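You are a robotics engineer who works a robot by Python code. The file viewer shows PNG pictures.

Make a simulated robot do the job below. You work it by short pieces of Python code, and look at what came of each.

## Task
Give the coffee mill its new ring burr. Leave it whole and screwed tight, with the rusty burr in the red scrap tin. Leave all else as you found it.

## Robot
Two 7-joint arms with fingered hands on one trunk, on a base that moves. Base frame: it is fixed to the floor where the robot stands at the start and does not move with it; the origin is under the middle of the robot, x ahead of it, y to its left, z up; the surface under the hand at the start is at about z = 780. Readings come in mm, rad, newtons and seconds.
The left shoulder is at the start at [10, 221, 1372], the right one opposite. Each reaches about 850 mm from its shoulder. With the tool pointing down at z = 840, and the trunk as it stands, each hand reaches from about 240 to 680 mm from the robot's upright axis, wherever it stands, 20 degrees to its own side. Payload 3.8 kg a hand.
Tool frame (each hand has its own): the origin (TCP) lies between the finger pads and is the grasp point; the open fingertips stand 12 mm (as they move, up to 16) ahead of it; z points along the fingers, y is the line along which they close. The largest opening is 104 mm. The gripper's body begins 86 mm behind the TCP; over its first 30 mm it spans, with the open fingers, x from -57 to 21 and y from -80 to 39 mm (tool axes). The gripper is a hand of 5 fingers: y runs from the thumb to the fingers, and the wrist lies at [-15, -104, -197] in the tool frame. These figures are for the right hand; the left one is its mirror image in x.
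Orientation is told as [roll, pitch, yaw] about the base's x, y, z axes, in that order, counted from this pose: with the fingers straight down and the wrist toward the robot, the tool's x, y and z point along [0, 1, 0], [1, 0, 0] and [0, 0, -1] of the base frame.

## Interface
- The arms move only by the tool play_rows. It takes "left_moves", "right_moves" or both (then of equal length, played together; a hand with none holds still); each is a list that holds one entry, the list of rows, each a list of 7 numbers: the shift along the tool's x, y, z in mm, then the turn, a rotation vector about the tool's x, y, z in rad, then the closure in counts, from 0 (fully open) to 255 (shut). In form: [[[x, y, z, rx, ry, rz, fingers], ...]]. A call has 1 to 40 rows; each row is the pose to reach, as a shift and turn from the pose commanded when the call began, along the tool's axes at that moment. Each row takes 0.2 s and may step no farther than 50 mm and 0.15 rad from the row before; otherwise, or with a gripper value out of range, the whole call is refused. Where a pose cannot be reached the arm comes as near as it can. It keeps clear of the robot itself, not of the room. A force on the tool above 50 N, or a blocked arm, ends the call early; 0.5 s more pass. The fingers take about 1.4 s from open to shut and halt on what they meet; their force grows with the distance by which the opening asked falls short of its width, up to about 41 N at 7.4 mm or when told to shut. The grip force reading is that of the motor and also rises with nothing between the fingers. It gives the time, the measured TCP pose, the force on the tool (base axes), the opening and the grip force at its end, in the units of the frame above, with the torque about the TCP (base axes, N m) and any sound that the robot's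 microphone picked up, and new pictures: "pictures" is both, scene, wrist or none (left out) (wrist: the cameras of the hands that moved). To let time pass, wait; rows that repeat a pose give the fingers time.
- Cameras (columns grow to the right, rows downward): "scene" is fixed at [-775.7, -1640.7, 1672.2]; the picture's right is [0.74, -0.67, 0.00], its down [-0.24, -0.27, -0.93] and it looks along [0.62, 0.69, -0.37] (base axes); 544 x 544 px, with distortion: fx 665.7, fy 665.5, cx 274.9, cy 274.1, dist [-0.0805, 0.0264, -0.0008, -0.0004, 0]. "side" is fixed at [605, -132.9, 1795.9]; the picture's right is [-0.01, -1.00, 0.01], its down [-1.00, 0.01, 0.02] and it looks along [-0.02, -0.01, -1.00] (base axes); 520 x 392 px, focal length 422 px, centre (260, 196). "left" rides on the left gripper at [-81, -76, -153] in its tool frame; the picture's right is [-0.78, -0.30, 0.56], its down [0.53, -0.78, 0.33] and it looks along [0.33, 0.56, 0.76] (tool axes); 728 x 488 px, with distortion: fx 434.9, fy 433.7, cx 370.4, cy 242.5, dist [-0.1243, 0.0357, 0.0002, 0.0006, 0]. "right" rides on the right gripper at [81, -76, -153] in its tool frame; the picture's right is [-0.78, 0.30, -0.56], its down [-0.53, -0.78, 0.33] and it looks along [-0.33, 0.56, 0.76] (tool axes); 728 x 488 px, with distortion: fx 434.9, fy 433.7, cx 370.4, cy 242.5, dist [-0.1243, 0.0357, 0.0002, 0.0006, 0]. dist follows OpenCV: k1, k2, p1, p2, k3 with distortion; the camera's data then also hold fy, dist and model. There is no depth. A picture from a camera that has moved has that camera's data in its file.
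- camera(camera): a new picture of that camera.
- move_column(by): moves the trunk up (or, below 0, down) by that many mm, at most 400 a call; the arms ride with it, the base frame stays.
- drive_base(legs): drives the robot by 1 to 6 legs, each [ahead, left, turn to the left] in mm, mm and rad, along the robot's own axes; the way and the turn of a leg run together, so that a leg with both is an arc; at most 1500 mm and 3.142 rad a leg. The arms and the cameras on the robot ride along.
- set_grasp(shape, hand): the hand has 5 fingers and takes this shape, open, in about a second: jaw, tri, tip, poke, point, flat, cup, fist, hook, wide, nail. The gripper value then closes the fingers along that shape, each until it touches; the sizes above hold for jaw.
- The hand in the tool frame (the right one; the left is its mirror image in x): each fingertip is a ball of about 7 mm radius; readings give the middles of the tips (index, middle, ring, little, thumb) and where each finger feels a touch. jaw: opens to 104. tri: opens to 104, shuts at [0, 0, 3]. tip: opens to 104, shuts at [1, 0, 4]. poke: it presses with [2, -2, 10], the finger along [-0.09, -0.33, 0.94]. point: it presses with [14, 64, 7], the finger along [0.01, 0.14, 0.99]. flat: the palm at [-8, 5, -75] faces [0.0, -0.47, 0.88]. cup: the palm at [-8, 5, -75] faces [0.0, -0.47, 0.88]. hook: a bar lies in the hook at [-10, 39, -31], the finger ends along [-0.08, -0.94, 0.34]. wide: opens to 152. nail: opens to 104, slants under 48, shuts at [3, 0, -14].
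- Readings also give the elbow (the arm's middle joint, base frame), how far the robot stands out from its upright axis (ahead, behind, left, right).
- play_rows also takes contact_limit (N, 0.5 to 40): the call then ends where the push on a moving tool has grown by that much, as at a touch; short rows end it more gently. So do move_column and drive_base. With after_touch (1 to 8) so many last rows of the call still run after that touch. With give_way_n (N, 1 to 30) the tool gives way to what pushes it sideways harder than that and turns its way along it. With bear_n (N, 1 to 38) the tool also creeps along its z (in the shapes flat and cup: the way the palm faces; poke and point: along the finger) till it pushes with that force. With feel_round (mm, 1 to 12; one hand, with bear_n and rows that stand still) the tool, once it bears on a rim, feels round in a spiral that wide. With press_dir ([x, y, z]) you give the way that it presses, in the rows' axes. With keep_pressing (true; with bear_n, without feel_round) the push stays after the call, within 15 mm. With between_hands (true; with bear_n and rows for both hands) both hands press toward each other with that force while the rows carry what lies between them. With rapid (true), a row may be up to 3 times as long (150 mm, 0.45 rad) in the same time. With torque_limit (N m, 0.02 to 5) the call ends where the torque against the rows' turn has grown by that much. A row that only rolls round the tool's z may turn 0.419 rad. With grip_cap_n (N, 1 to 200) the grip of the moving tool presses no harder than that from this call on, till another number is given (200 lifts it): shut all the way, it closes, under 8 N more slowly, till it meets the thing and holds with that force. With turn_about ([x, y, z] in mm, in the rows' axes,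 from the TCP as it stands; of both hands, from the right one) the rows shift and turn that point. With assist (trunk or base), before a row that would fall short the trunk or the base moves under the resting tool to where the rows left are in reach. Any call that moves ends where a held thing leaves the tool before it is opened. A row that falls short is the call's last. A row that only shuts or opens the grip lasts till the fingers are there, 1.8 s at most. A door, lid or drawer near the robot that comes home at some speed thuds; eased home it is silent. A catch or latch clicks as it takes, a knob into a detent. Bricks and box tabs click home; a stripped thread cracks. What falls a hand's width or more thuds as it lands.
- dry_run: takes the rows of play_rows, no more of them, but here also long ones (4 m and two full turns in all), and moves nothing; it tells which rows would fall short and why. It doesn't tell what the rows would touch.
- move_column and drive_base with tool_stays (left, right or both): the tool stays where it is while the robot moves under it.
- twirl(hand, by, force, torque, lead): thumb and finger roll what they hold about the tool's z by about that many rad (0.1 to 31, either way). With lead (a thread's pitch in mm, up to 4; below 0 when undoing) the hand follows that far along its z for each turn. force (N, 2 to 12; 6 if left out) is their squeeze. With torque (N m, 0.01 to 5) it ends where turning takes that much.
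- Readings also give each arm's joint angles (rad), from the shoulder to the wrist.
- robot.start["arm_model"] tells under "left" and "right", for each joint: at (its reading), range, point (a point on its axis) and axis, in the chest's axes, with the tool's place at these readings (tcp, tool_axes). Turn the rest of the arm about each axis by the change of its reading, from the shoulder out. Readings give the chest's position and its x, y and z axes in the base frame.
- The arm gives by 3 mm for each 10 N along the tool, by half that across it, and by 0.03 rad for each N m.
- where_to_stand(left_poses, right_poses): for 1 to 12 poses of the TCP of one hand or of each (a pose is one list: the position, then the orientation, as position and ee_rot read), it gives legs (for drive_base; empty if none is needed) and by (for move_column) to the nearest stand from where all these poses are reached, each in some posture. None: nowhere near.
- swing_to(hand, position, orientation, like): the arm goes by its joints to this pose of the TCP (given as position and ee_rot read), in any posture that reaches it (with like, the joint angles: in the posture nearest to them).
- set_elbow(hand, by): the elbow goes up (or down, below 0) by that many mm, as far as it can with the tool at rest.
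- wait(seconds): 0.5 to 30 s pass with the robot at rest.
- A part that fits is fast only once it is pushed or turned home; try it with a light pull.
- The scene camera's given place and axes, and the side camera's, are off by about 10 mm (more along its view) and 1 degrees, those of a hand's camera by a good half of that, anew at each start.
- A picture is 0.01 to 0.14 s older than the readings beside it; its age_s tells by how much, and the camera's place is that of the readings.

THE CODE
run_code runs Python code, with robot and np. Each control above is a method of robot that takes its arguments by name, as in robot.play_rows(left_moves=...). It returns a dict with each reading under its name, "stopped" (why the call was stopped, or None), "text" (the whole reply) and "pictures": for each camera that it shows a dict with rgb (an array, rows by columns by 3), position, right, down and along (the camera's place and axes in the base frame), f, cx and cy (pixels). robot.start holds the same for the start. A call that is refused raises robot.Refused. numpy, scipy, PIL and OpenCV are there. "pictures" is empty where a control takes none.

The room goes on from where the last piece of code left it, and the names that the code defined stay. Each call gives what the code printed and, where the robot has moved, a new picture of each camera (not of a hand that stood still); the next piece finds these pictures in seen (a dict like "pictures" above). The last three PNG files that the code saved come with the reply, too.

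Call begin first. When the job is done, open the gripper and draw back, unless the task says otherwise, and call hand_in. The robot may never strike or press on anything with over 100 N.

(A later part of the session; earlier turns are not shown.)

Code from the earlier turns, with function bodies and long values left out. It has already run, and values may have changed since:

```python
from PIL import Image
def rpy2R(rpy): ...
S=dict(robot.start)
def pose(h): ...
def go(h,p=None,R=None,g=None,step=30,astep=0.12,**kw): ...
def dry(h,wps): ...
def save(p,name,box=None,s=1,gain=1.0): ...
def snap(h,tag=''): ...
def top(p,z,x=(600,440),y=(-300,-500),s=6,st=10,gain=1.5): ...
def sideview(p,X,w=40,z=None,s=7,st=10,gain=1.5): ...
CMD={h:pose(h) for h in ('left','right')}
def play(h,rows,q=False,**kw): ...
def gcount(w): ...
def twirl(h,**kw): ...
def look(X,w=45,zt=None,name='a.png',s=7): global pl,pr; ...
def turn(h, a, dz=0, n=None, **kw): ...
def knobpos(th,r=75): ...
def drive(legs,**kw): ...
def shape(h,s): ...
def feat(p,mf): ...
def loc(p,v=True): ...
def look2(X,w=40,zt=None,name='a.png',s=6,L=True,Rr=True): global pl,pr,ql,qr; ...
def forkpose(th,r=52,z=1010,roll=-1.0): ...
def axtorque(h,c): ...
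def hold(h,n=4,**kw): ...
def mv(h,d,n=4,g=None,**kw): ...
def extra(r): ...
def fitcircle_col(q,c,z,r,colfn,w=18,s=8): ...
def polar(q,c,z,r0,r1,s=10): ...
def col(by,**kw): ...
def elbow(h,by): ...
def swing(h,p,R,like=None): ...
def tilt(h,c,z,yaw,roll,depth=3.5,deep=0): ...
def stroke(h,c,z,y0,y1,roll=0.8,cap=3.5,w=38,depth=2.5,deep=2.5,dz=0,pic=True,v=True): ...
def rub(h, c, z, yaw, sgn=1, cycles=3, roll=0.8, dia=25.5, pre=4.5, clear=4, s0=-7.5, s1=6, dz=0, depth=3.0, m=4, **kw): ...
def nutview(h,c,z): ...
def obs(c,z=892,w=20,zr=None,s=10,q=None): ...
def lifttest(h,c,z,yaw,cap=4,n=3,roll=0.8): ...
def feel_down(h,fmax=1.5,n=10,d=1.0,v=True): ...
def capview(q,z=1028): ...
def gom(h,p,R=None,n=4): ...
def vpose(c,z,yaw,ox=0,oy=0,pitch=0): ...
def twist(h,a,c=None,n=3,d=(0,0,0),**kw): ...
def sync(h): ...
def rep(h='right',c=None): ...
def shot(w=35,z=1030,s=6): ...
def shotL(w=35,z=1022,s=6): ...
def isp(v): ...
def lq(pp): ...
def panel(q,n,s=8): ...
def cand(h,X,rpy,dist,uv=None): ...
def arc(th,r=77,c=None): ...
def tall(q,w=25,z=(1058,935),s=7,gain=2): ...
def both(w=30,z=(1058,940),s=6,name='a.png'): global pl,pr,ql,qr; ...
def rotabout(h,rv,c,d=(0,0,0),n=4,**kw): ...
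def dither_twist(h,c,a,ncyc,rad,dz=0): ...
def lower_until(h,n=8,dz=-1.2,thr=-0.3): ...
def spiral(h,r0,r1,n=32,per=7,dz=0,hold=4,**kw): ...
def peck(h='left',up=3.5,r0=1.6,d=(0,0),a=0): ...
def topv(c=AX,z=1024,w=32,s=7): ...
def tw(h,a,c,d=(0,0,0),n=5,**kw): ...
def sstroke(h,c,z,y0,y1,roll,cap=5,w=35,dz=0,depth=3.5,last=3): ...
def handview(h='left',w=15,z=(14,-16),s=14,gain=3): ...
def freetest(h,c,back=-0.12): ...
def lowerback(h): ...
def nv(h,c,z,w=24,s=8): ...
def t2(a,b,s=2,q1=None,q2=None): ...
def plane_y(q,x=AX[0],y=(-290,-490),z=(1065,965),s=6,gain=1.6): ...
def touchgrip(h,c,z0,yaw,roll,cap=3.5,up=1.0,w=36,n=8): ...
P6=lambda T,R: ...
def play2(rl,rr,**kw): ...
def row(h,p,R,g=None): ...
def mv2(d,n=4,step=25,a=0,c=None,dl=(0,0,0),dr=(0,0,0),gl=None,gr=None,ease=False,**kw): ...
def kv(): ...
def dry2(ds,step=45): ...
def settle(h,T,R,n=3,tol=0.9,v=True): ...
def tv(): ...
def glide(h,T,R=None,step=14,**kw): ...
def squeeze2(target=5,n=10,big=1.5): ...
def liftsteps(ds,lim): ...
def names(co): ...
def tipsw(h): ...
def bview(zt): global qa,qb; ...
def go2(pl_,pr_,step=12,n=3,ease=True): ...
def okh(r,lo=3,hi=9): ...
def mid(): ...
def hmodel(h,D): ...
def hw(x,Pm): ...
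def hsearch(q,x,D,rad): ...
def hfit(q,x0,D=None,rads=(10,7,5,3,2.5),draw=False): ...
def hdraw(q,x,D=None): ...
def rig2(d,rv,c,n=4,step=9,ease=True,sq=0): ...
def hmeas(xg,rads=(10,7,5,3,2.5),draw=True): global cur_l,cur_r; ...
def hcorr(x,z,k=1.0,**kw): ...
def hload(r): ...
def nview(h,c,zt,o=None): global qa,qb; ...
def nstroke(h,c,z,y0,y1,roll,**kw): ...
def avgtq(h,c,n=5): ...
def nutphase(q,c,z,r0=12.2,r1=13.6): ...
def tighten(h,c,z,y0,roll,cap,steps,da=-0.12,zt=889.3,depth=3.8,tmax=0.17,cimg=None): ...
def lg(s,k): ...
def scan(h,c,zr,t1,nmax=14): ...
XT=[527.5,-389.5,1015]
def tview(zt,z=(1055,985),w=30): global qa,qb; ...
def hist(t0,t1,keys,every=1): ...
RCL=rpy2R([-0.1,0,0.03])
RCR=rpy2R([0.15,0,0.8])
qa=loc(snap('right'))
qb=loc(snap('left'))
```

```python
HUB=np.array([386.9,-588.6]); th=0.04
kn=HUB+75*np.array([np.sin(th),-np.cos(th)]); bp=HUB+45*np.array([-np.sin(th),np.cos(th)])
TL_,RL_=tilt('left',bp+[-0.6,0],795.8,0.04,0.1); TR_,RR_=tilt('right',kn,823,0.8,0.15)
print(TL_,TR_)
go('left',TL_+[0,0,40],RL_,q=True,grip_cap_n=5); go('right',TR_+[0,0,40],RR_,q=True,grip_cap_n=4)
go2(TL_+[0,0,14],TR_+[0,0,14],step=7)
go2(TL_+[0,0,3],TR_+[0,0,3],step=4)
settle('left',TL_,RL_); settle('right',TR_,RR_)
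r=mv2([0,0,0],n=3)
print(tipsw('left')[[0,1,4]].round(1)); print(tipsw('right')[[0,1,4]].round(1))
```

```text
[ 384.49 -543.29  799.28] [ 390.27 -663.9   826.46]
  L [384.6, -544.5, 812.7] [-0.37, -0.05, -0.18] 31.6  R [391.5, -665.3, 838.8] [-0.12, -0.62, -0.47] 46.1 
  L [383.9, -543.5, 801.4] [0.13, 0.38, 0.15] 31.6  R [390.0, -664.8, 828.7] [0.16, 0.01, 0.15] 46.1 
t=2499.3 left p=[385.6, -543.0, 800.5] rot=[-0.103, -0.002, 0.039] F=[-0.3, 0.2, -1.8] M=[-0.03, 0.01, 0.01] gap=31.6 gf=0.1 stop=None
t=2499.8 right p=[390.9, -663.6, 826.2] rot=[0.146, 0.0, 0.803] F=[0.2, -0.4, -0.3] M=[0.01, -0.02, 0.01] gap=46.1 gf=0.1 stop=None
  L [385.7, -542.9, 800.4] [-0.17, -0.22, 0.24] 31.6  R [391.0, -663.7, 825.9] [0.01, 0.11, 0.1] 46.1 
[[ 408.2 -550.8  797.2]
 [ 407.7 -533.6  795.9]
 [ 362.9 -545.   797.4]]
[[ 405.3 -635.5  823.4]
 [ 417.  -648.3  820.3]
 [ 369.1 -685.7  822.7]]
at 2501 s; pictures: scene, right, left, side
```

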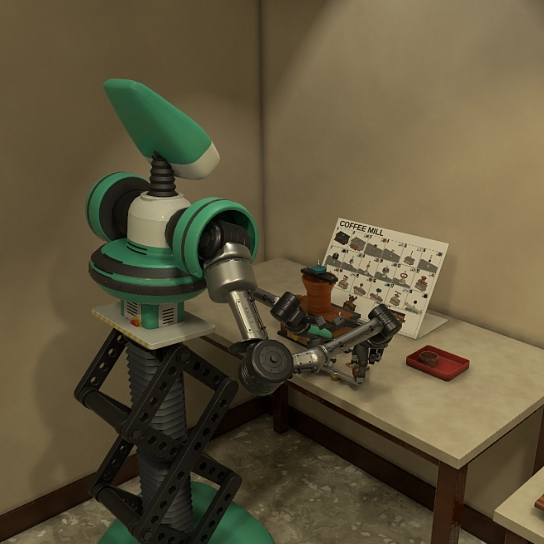

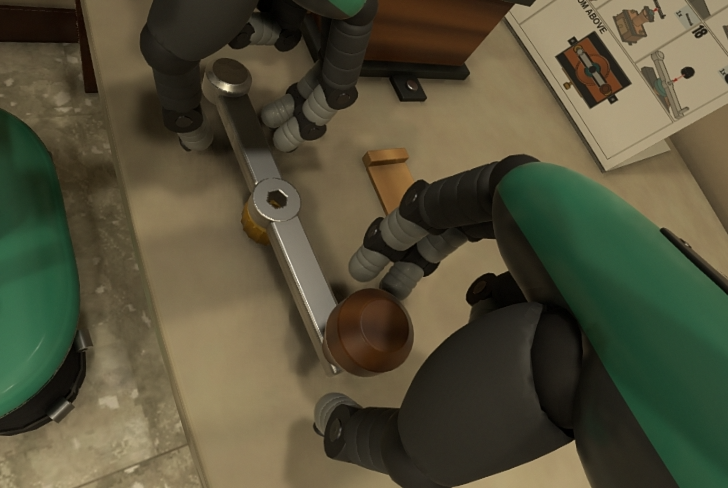

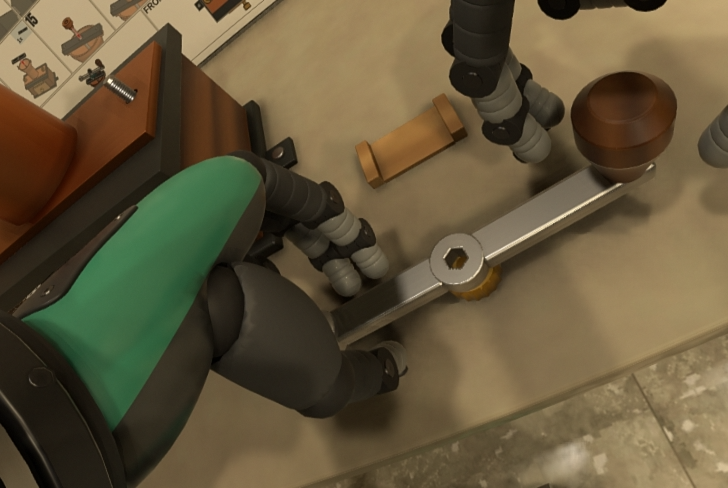

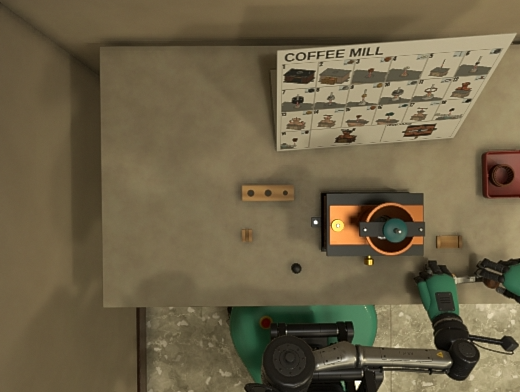

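```python
r=mv2([0,0,0],dl=(-0.6,0,-1.0),n=4,gl=gcount(16),gr=gcount(32))
print(tipsw('left')[[0,1,4]].round(1).tolist())
r=mv2([0,0,0],n=8,gl=255,gr=255); print(r.get('left_touch'),r.get('right_touch'),S['left_grip_force'],S['right_grip_force'])
CR_UP={h:pose(h)[0].copy() for h in('left','right')}
if 4<S['left_finger_gap']<11 and 16<S['right_finger_gap']<27:
    for d in (1.5,2,3,6):
        r=mv2([0,0,d],n=4)
print(r.get('left_touch'),r.get('right_touch'))
```

```text
L [384.2, -542.2, 797.7] [0.18, -0.06, -0.1] 18.6  R [391.1, -663.7, 826.0] [0.0, 0.24, 0.18] 32.2 
[[398.7, -551.4, 795.2], [397.8, -533.8, 794.2], [369.3, -543.1, 795.8]]
  L [384.3, -542.2, 797.7] [0.23, -0.33, 0.07] 17.5  R [391.2, -663.6, 825.8] [0.08, 0.22, 0.04] 22.6 
[[-8.9, 8.0, 3.5], [8.2, 7.7, 3.5], None, None, [-0.3, -8.7, 2.3]] [[7.3, 13.7, 2.5], [-5.4, 14.7, 3.6], None, None, [-0.1, -14.8, -0.3]] 5.0 4.2
[[-8.9, 8.0, 3.5], [8.2, 7.7, 3.5], None, None, [-0.3, -8.7, 2.3]] [[7.3, 13.7, 2.5], [-5.4, 14.7, 3.6], None, None, [-0.1, -14.8, -0.3]]
at 2504 s; pictures: scene, right, left, side
```

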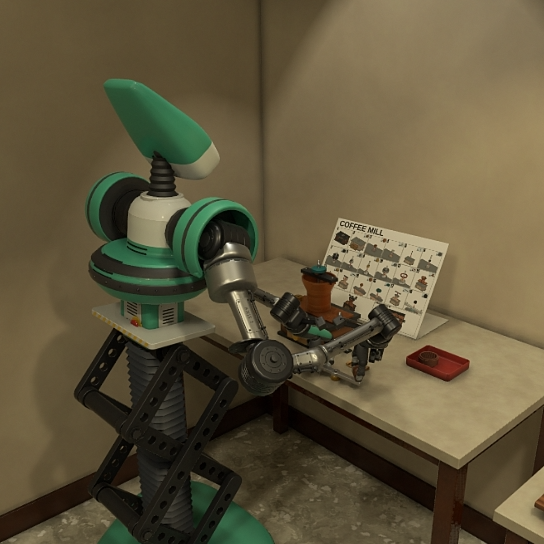

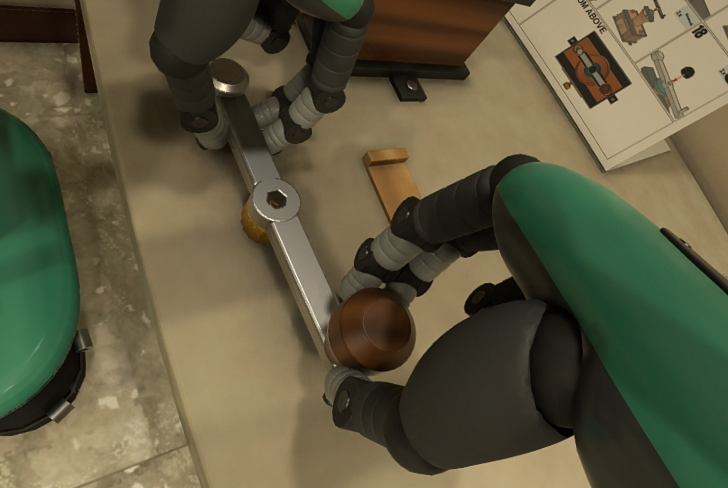

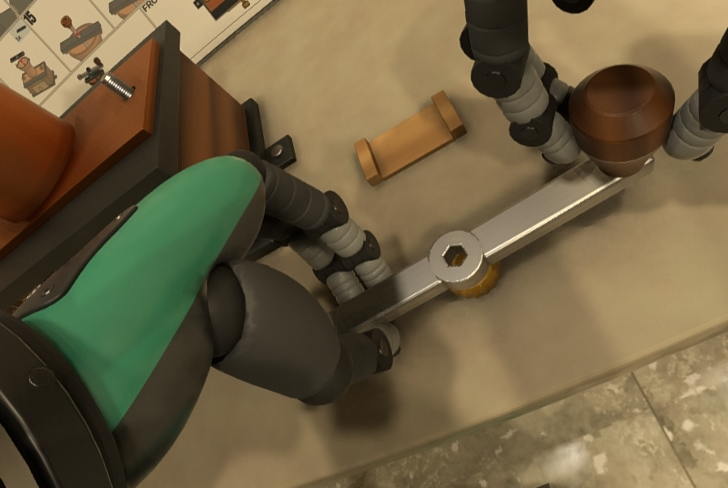

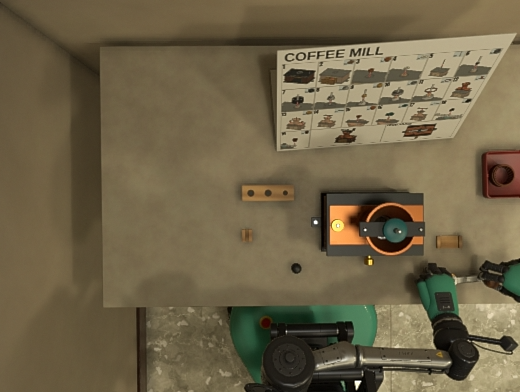

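```python
r=mv2([0,0,0],n=5); print(S['left_fingertips'],r.get('left_touch')); print(tipsw('left')[[0,1,4]].round(1).tolist())
hist(1498,1503,['left_fingertips','left_touch','left_grip_force'])
qa=loc(snap('right')); qb=loc(snap('left'))
save(qa,'/tmp/a.png',(170,50,330,230),6,1.5); save(qb,'/tmp/b.png',(300,220,460,380),6,1.5)
```

```text
L [384.3, -542.2, 797.7] [0.2, -0.27, -0.07] 17.5  R [391.2, -663.6, 825.8] [0.21, 0.88, -0.03] 22.6 
[[-8.5, 13.9, 2.9], [8.2, 13.9, 2.7], [25.0, -6.1, -63.8], [37.2, -7.0, -68.7], [-0.2, -13.9, 2.6]] [[-8.4, 7.8, 3.5], [8.1, 8.2, 3.1], None, None, [1.4, -8.1, 1.6]]
[[398.5, -550.4, 795.7], [397.9, -533.8, 794.2], [370.4, -543.2, 795.1]]
Traceback (most recent call last):
  File "code275", line 3, in <module>
    hist(1498,1503,['left_fingertips','left_touch','left_grip_force'])
    ~~~~^^^^^^^^^^^^^^^^^^^^^^^^^^^^^^^^^^^^^^^^^^^^^^^^^^^^^^^^^^^^^^
  File "code269", line 14, in hist
    if n%every==0: print(lg(s,'time_s'),*[lg(s,k) for k in keys])
                                          ~~^^^^^
  File "code263", line 5, in lg
    return ast.literal_eval(m[1]) if m else None
           ~~~~~~~~~~~~~~~~^^^^^^
SyntaxError: invalid syntax
at 2505 s; pictures: scene, side
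```

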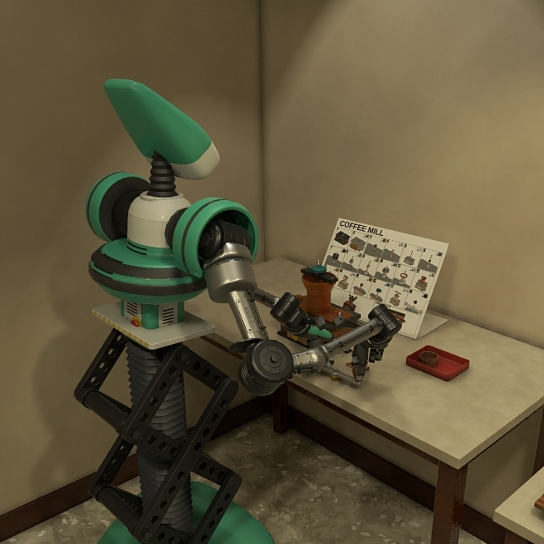

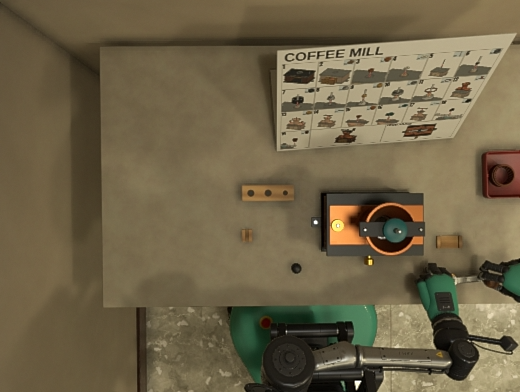

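```python
for d in (1.5,2,3,6):
    r=mv2([0,0,d],n=4)
print(r.get('left_touch'),r.get('right_touch'))
qa=loc(snap('right')); qb=loc(snap('left'))
zc=802+(S['left_position'][2]-CR_UP['left'][2]+S['right_position'][2]-CR_UP['right'][2])/2
Image.fromarray(np.vstack([top(qb,zc,(420,355),(-490,-690),7),top(qa,zc,(420,355),(-490,-690),7)])).save('/tmp/a.png')
```

```text
L [384.5, -543.9, 799.4] [-0.27, -0.53, -1.42] 17.4  R [391.5, -663.6, 826.5] [0.39, 0.24, -0.84] 22.2 
  L [384.7, -542.8, 801.8] [-0.34, -0.11, -1.5] 17.0  R [390.4, -664.6, 830.4] [0.17, 0.25, -0.91] 22.2 
  L [384.6, -544.6, 804.4] [-0.06, -0.76, -1.28] 13.5  R [390.8, -664.5, 831.4] [-0.03, 0.75, -1.51] 22.2 
  L [385.3, -543.1, 809.8] [-0.12, -0.67, -1.26] 13.5  R [390.6, -664.4, 838.7] [0.08, 0.3, -1.23] 22.0 
[[-7.4, 7.7, 3.0], [9.4, 7.9, 3.8], None, None, [0.1, -7.8, 2.4]] [[7.6, 14.7, 1.9], [-5.1, 14.7, 2.7], None, None, [0.4, -14.7, -0.3]]
right n 790 E [-0.61 -0.1   0.42] rot [-1.69 -0.15 -0.19] tcp [ 391.21 -664.3   838.28]
left n 971 E [-0.64  0.88 -0.31] rot [-2.23  0.3  -0.75] tcp [ 385.94 -543.98  810.11]
at 2509 s; pictures: scene, right, left, side, a.png
```

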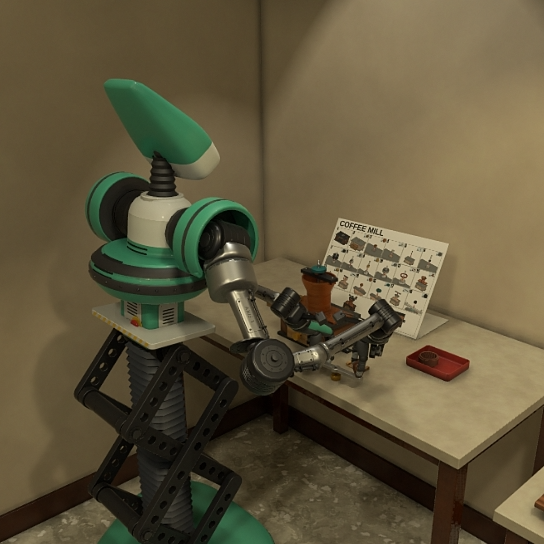

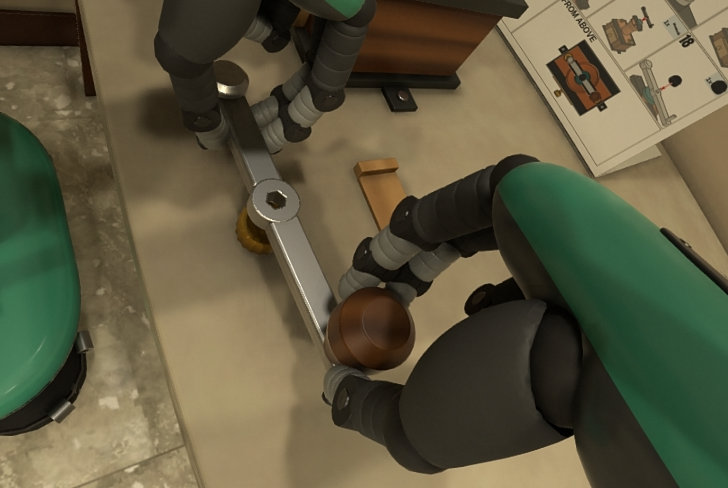

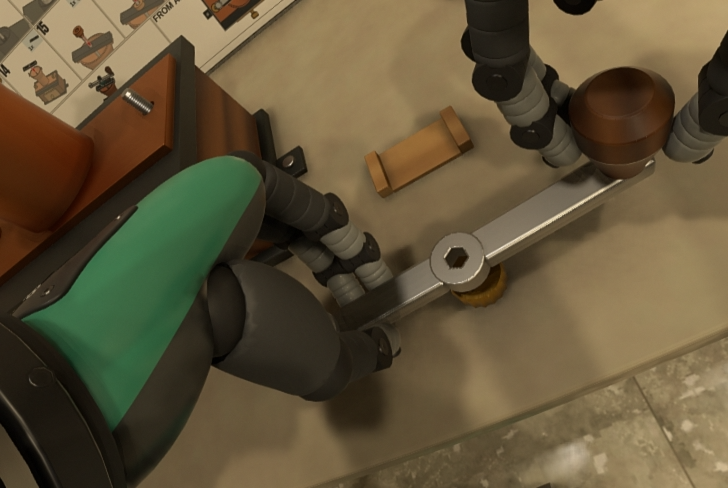

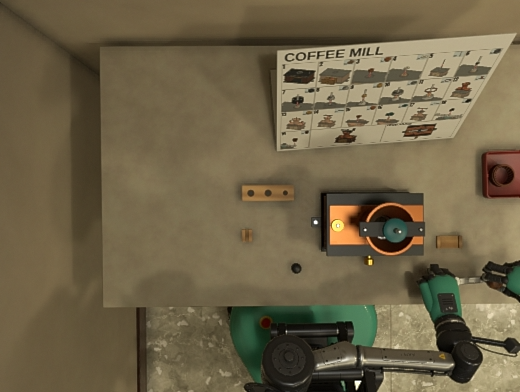

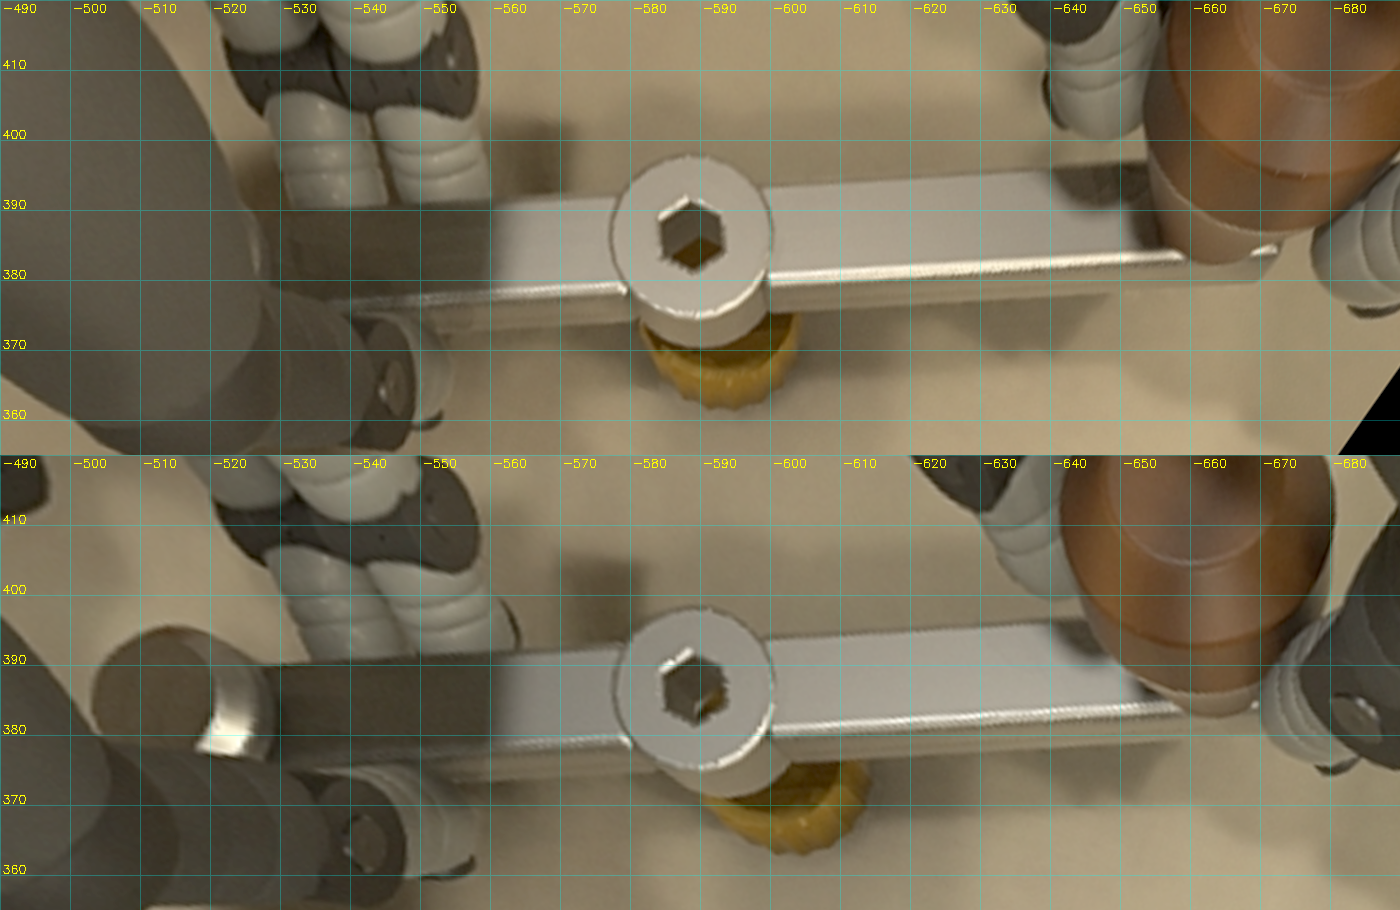

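```python
def okc(r):
    fl,fr=r.get('left_mean force'),r.get('right_mean force')
    return fl is not None and -3.4<fl[2]+fr[2]<-1.7 and np.linalg.norm(fl[:2])<4 and not r['stopped'] and 'out of reach' not in r['text'] and S['left_finger_gap']>4
r=mv2([6,2,74],step=9,n=4,ease=True)
if okc(r):
    col(112); r=mv2([0,0,0],n=4)
if okc(r):
    dry2([(np.array([425,-343,1056])-CMD['left'][0]),(101,0,0),(0,0,-44)])
    r=mv2(np.array([425,-343,1056])-CMD['left'][0],step=11,n=4,ease=True)
print(r.get('left_touch'),r.get('right_touch'),S['left_ee_rot'],S['right_ee_rot'])
```

```text
L [391.5, -541.4, 884.2] [0.13, -0.24, -1.49] 11.9  R [397.5, -662.1, 912.3] [-0.18, -0.12, -1.13] 21.8 
[-392.0, 64.0] [23.2, -297.2, 1322.5] None
  L [390.8, -541.3, 996.5] [0.32, -0.16, -1.77] 11.8  R [396.8, -662.1, 1023.1] [0.18, 0.36, -1.33] 21.8 
every row is in reach
left fingertips at the last pose, as now bent (base frame): [[539.0, -351.0, 1011.0], [539.0, -334.0, 1009.0], [520.0, -311.0, 1075.0], [518.0, -298.0, 1079.0], [512.0, -343.0, 1011.0]]
right fingertips at the last pose, as now bent (base frame): [[540.0, -443.0, 1038.0], [552.0, -455.0, 1036.0], [554.0, -491.0, 1100.0], [561.0, -500.0, 1103.0], [518.0, -477.0, 1038.0]]
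  L [425.1, -342.1, 1058.9] [0.24, 0.0, -1.74] 12.1  R [433.5, -463.6, 1085.0] [-0.1, 0.42, -1.2] 21.7 
[[-8.8, 8.0, 4.2], [8.0, 7.3, 3.6], None, None, [-0.4, -8.0, 2.6]] [[7.2, 14.6, 1.5], [-5.3, 14.7, 3.6], None, None, [0.6, -14.6, 0.7]] [-0.1, 0.003, 0.043] [0.147, -0.002, 0.802]
at 2519 s; pictures: scene, right, left, side
```

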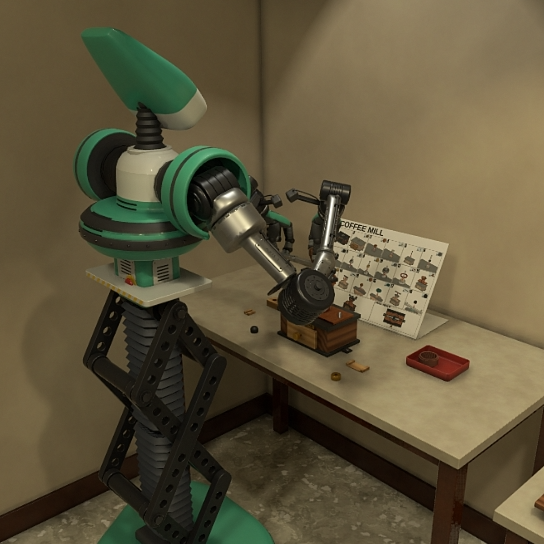

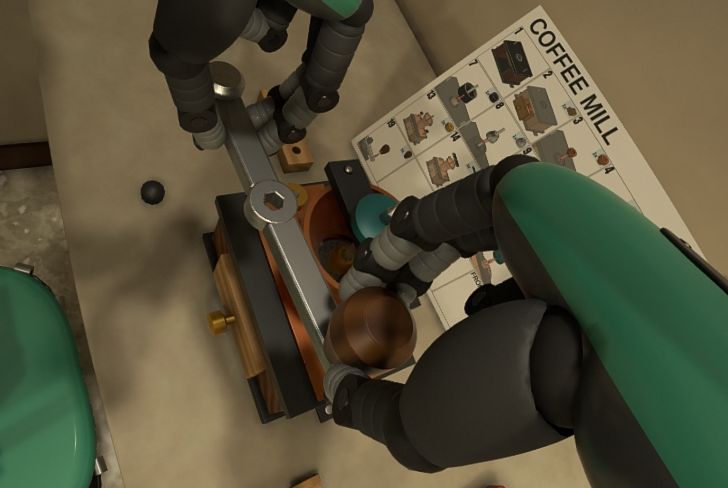

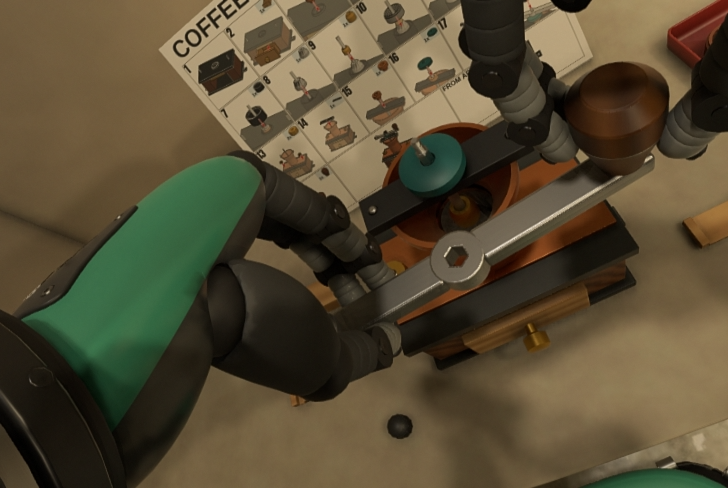

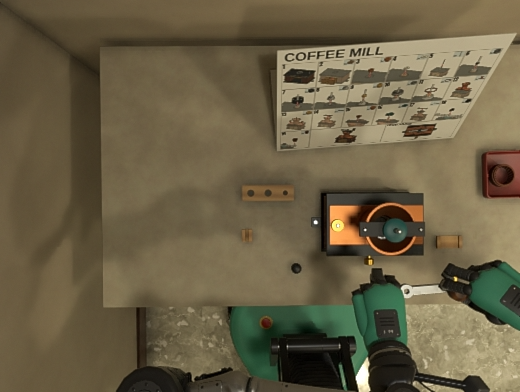

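```python
def cview(zc,wide=False):
    global qa,qb
    qa=loc(snap('right'),v=False); qb=loc(snap('left'),v=False)
    a=np.hstack([top(q,zc,(543,513),(-374,-404),20,st=5) for q in(qb,qa)])
    b=np.vstack([top(q,zc-2,(548,508),(-315,-465),8,st=10) for q in(qb,qa)])
    Image.fromarray(np.vstack([a,b[:,:a.shape[1]]])).save('/tmp/a.png')
def hubest():
    p_,R_=pose('left'); p2=pose('right')[0]; d=(p2-p_)[:2]; d/=np.linalg.norm(d)
    return np.r_[p_[:2]+d*45.8+np.array([-d[1],d[0]])*(-1.0),0.62*(p_[2]+4.5)+0.38*(p2[2]-24)], np.arctan2(d[0],-d[1])
hb,th=hubest(); print(hb,th)
r=mv2(np.r_[np.array([526.9,-388.8])-hb[:2],0],a=0.145-th,c=hb,step=8,n=4,ease=True)
hb,th=hubest(); print(hb,th)
r=mv2([0,0,1043-hb[2]],step=5,n=4,ease=True)
hb,th=hubest(); print(hb,th); cview(hb[2])
```

```text
[ 427.26 -387.86 1062.49] 0.0690259664623741
  L [522.1, -343.3, 1057.3] [0.35, -0.74, -1.62] 13.6  R [538.6, -462.4, 1085.1] [-0.06, 0.27, -1.31] 21.8 
[ 527.39 -388.8  1061.53] 0.13766278209757976
  L [521.7, -343.2, 1038.1] [0.3, -0.8, -1.68] 13.6  R [537.6, -462.8, 1066.0] [-0.16, 1.02, -1.64] 21.8 
[ 526.74 -388.73 1042.37] 0.13216813873456285
at 2524 s; pictures: scene, right, left, side, a.png
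```

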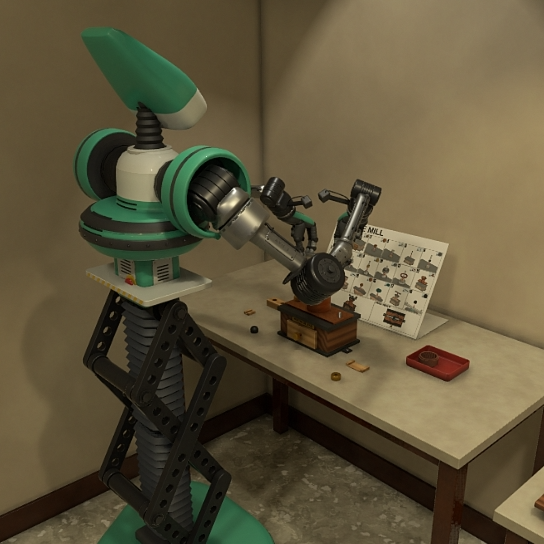

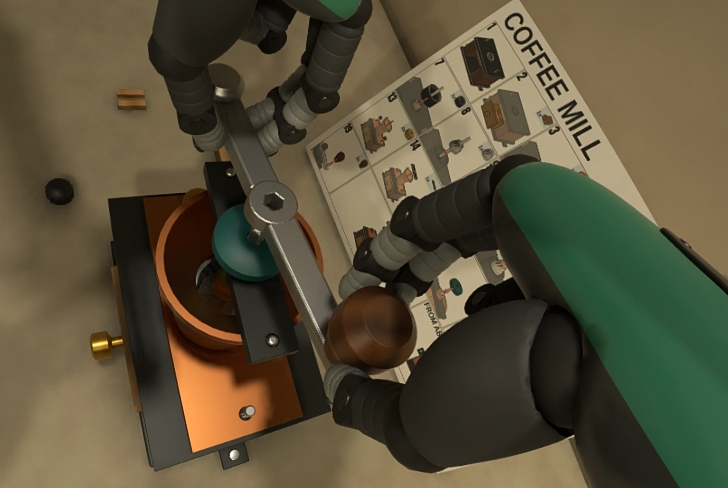

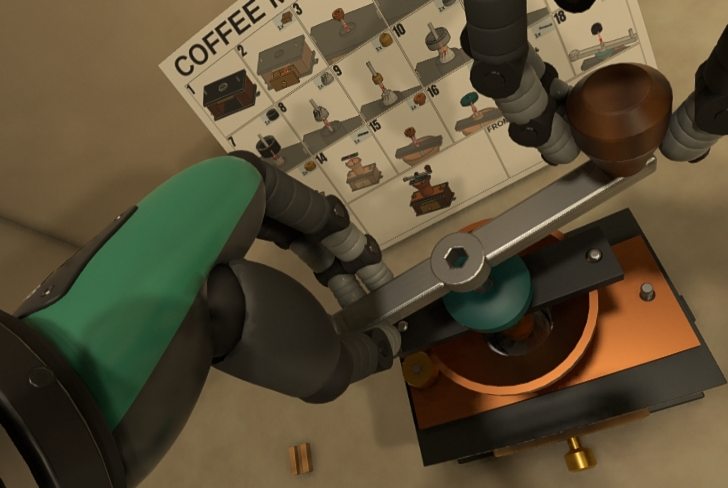

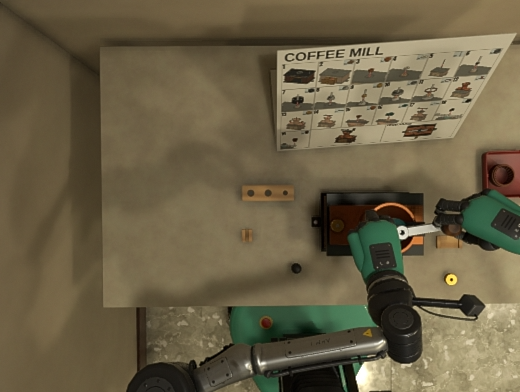

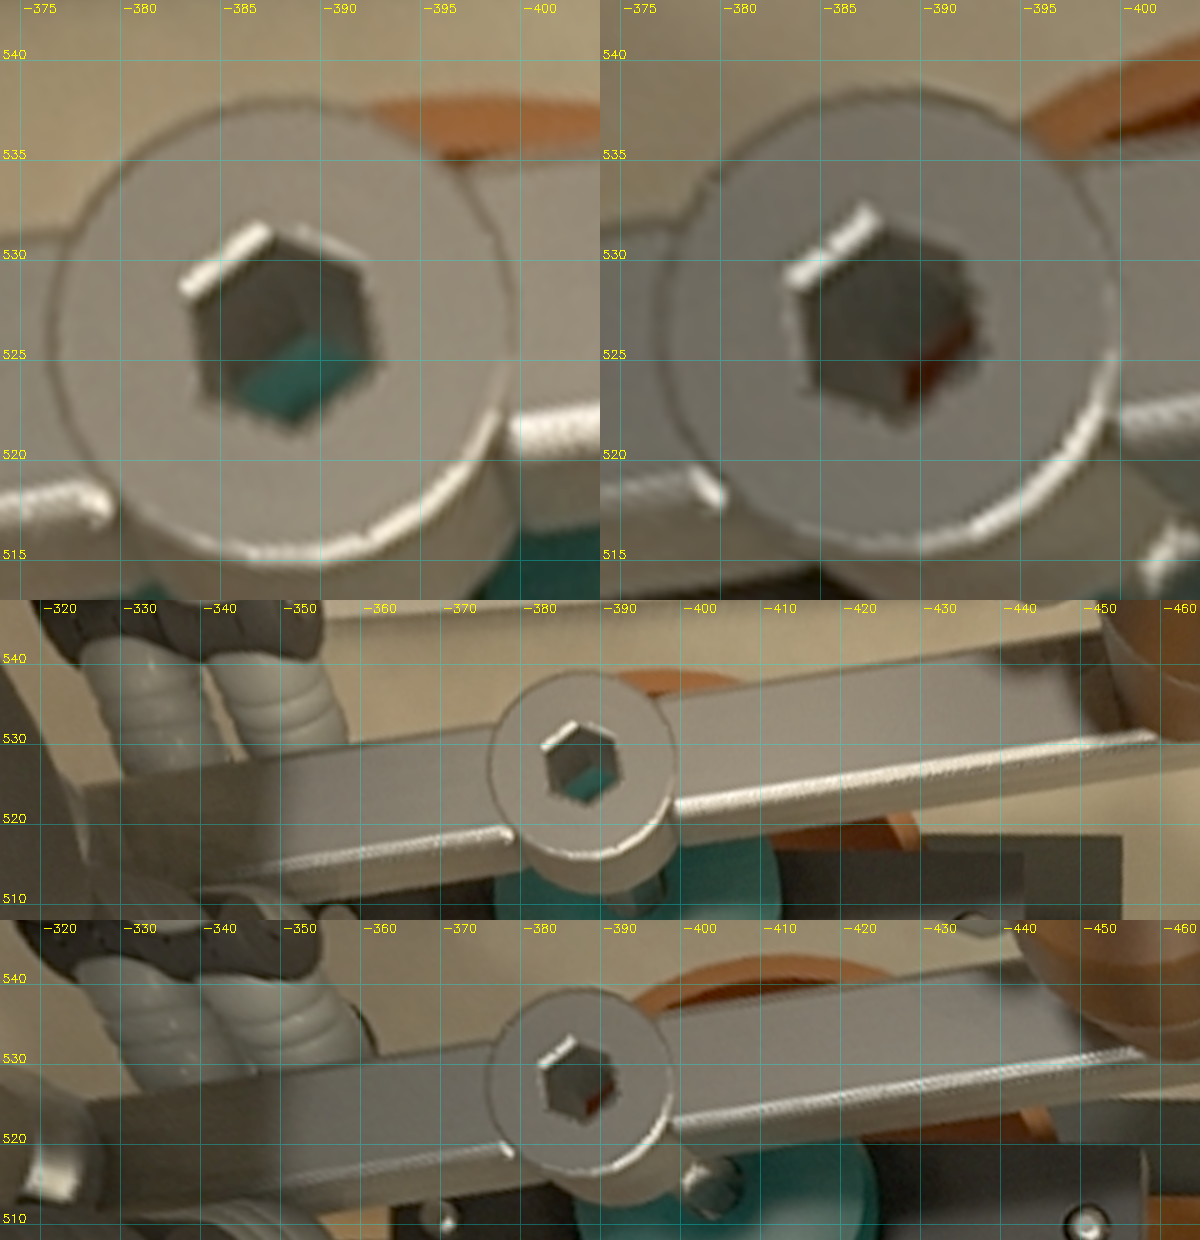

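```python
r=mv2([0,-0.3,-7],step=4,n=4)
if okc(r): r=mv2([0,0,-7.5],step=4,n=4)
hb,th=hubest(); print(hb,th); cview(hb[2])
```

```text
L [522.1, -343.4, 1031.6] [0.3, -0.13, -1.37] 13.6  R [538.0, -464.2, 1059.9] [-0.32, 0.52, -1.29] 21.9 
  L [521.2, -342.8, 1024.3] [0.05, -0.63, -1.59] 13.6  R [538.2, -464.2, 1052.5] [-0.16, 1.3, -1.16] 21.8 
[ 526.56 -388.3  1028.69] 0.13912825688034738
at 2526 s; pictures: scene, right, left, side, a.png
```

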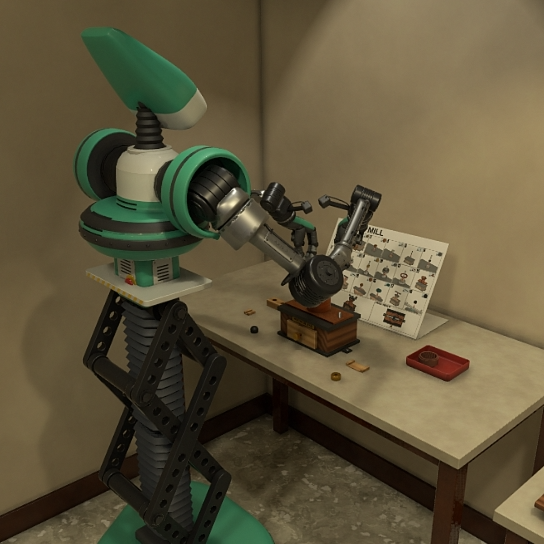

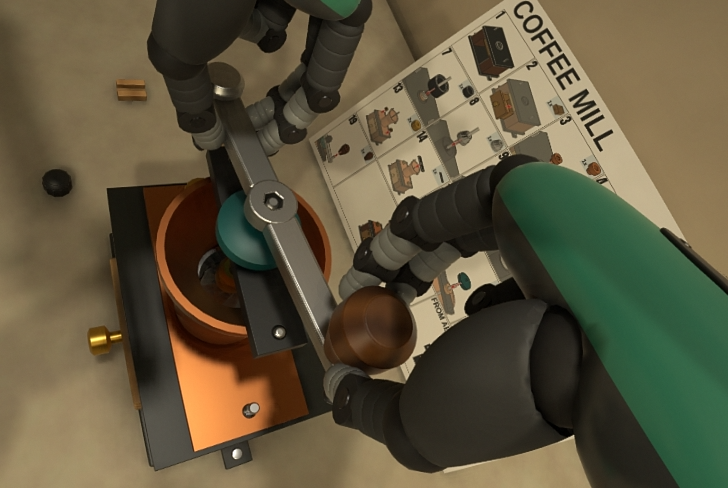

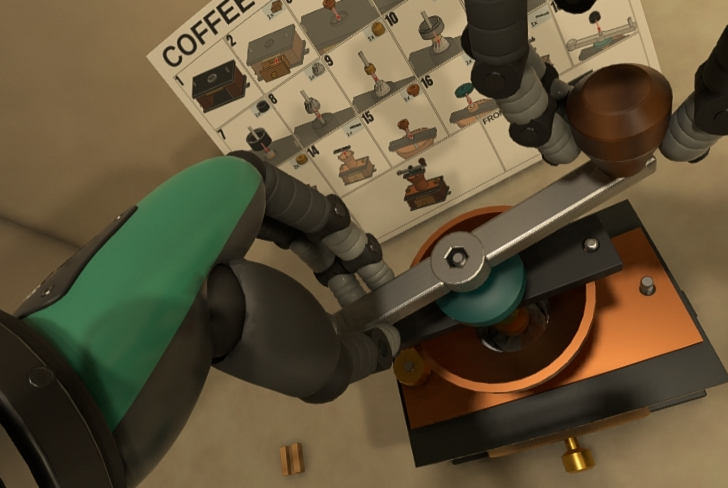

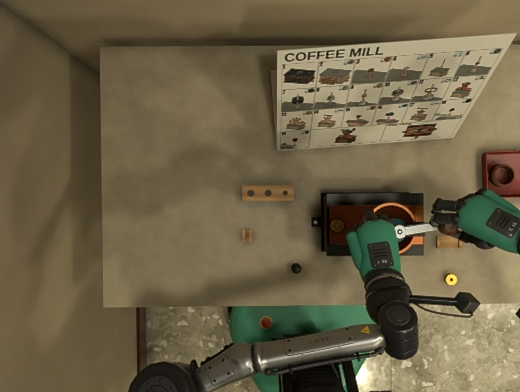

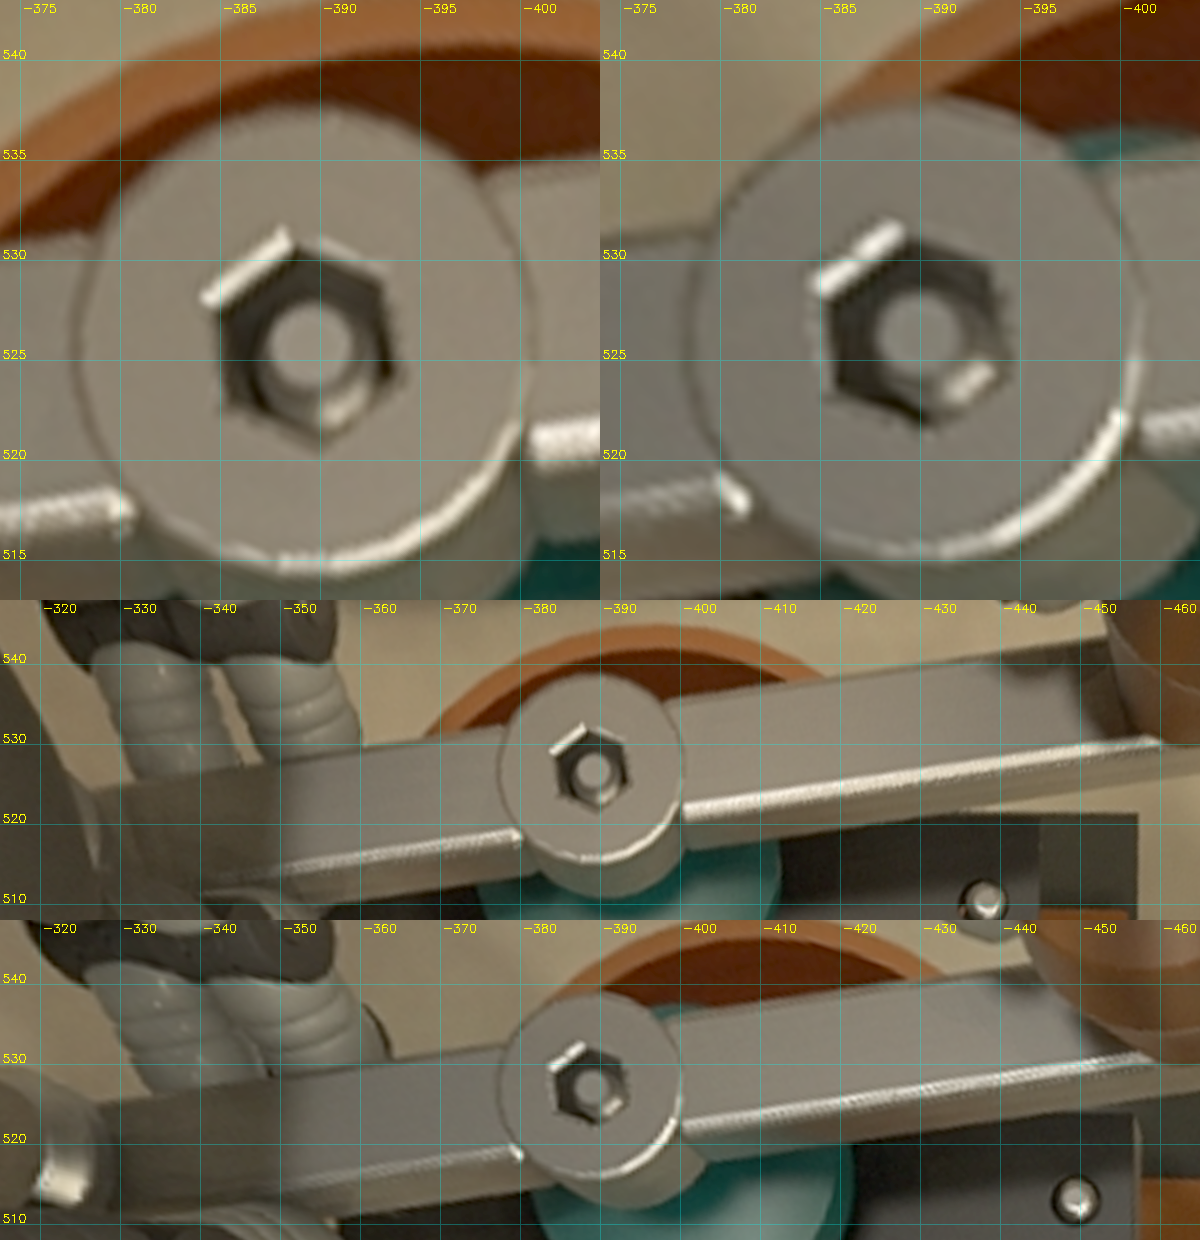

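```python
for i in range(14):
    r=mv2([0,0,-1.3],n=3); hb,th=hubest(); ld=hload(r); print('     hub top %.1f load %.1f'%(hb[2],ld))
    if ld<1.6: break
cview(hb[2])
```

```text
L [522.5, -343.6, 1023.8] [0.87, -0.51, -1.84] 13.6  R [538.1, -463.9, 1051.4] [-0.34, 0.97, -1.11] 21.8 
     hub top 1028.0 load 3.0
  L [521.7, -344.4, 1021.6] [0.29, -1.14, -1.13] 13.6  R [538.4, -463.9, 1050.0] [-0.46, 1.23, -1.26] 21.8 
     hub top 1026.1 load 2.4
  L [522.7, -343.2, 1018.7] [0.35, -1.07, -1.21] 12.2  R [538.0, -463.6, 1047.4] [-0.42, 1.64, -0.9] 21.8 
     hub top 1023.3 load 2.1
  L [520.6, -343.6, 1019.7] [0.34, -1.35, -1.27] 12.2  R [538.3, -463.9, 1048.5] [-0.27, 1.06, -1.81] 21.8 
     hub top 1024.3 load 3.1
  L [521.6, -344.0, 1018.0] [0.5, -1.1, -1.69] 12.1  R [538.2, -464.5, 1044.6] [-0.22, 1.38, -1.37] 21.8 
     hub top 1021.8 load 3.1
  L [520.7, -343.7, 1016.0] [0.03, -1.13, -1.5] 12.1  R [538.0, -463.4, 1043.1] [-0.43, 1.23, -1.23] 21.8 
     hub top 1020.0 load 2.7
  L [521.6, -343.2, 1014.9] [0.21, -1.64, -1.58] 12.1  R [537.6, -463.0, 1043.6] [0.25, 1.69, -1.85] 21.8 
     hub top 1019.5 load 3.4
  L [522.4, -344.4, 1013.3] [0.49, -1.13, -1.1] 12.1  R [538.5, -464.4, 1041.7] [-0.1, 1.4, -1.35] 21.8 
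     hub top 1017.8 load 2.5
  L [522.1, -344.5, 1013.9] [0.12, -0.55, -1.0] 11.7  R [537.8, -462.8, 1040.4] [-0.2, 0.38, -0.61] 21.8 
     hub top 1017.6 load 1.6
  L [522.3, -344.7, 1013.8] [0.45, -0.31, 0.27] 11.3  R [539.2, -462.7, 1038.7] [0.28, 0.89, -0.43] 21.9 
     hub top 1016.9 load 0.2
at 2533 s; pictures: scene, right, left, side, a.png
```

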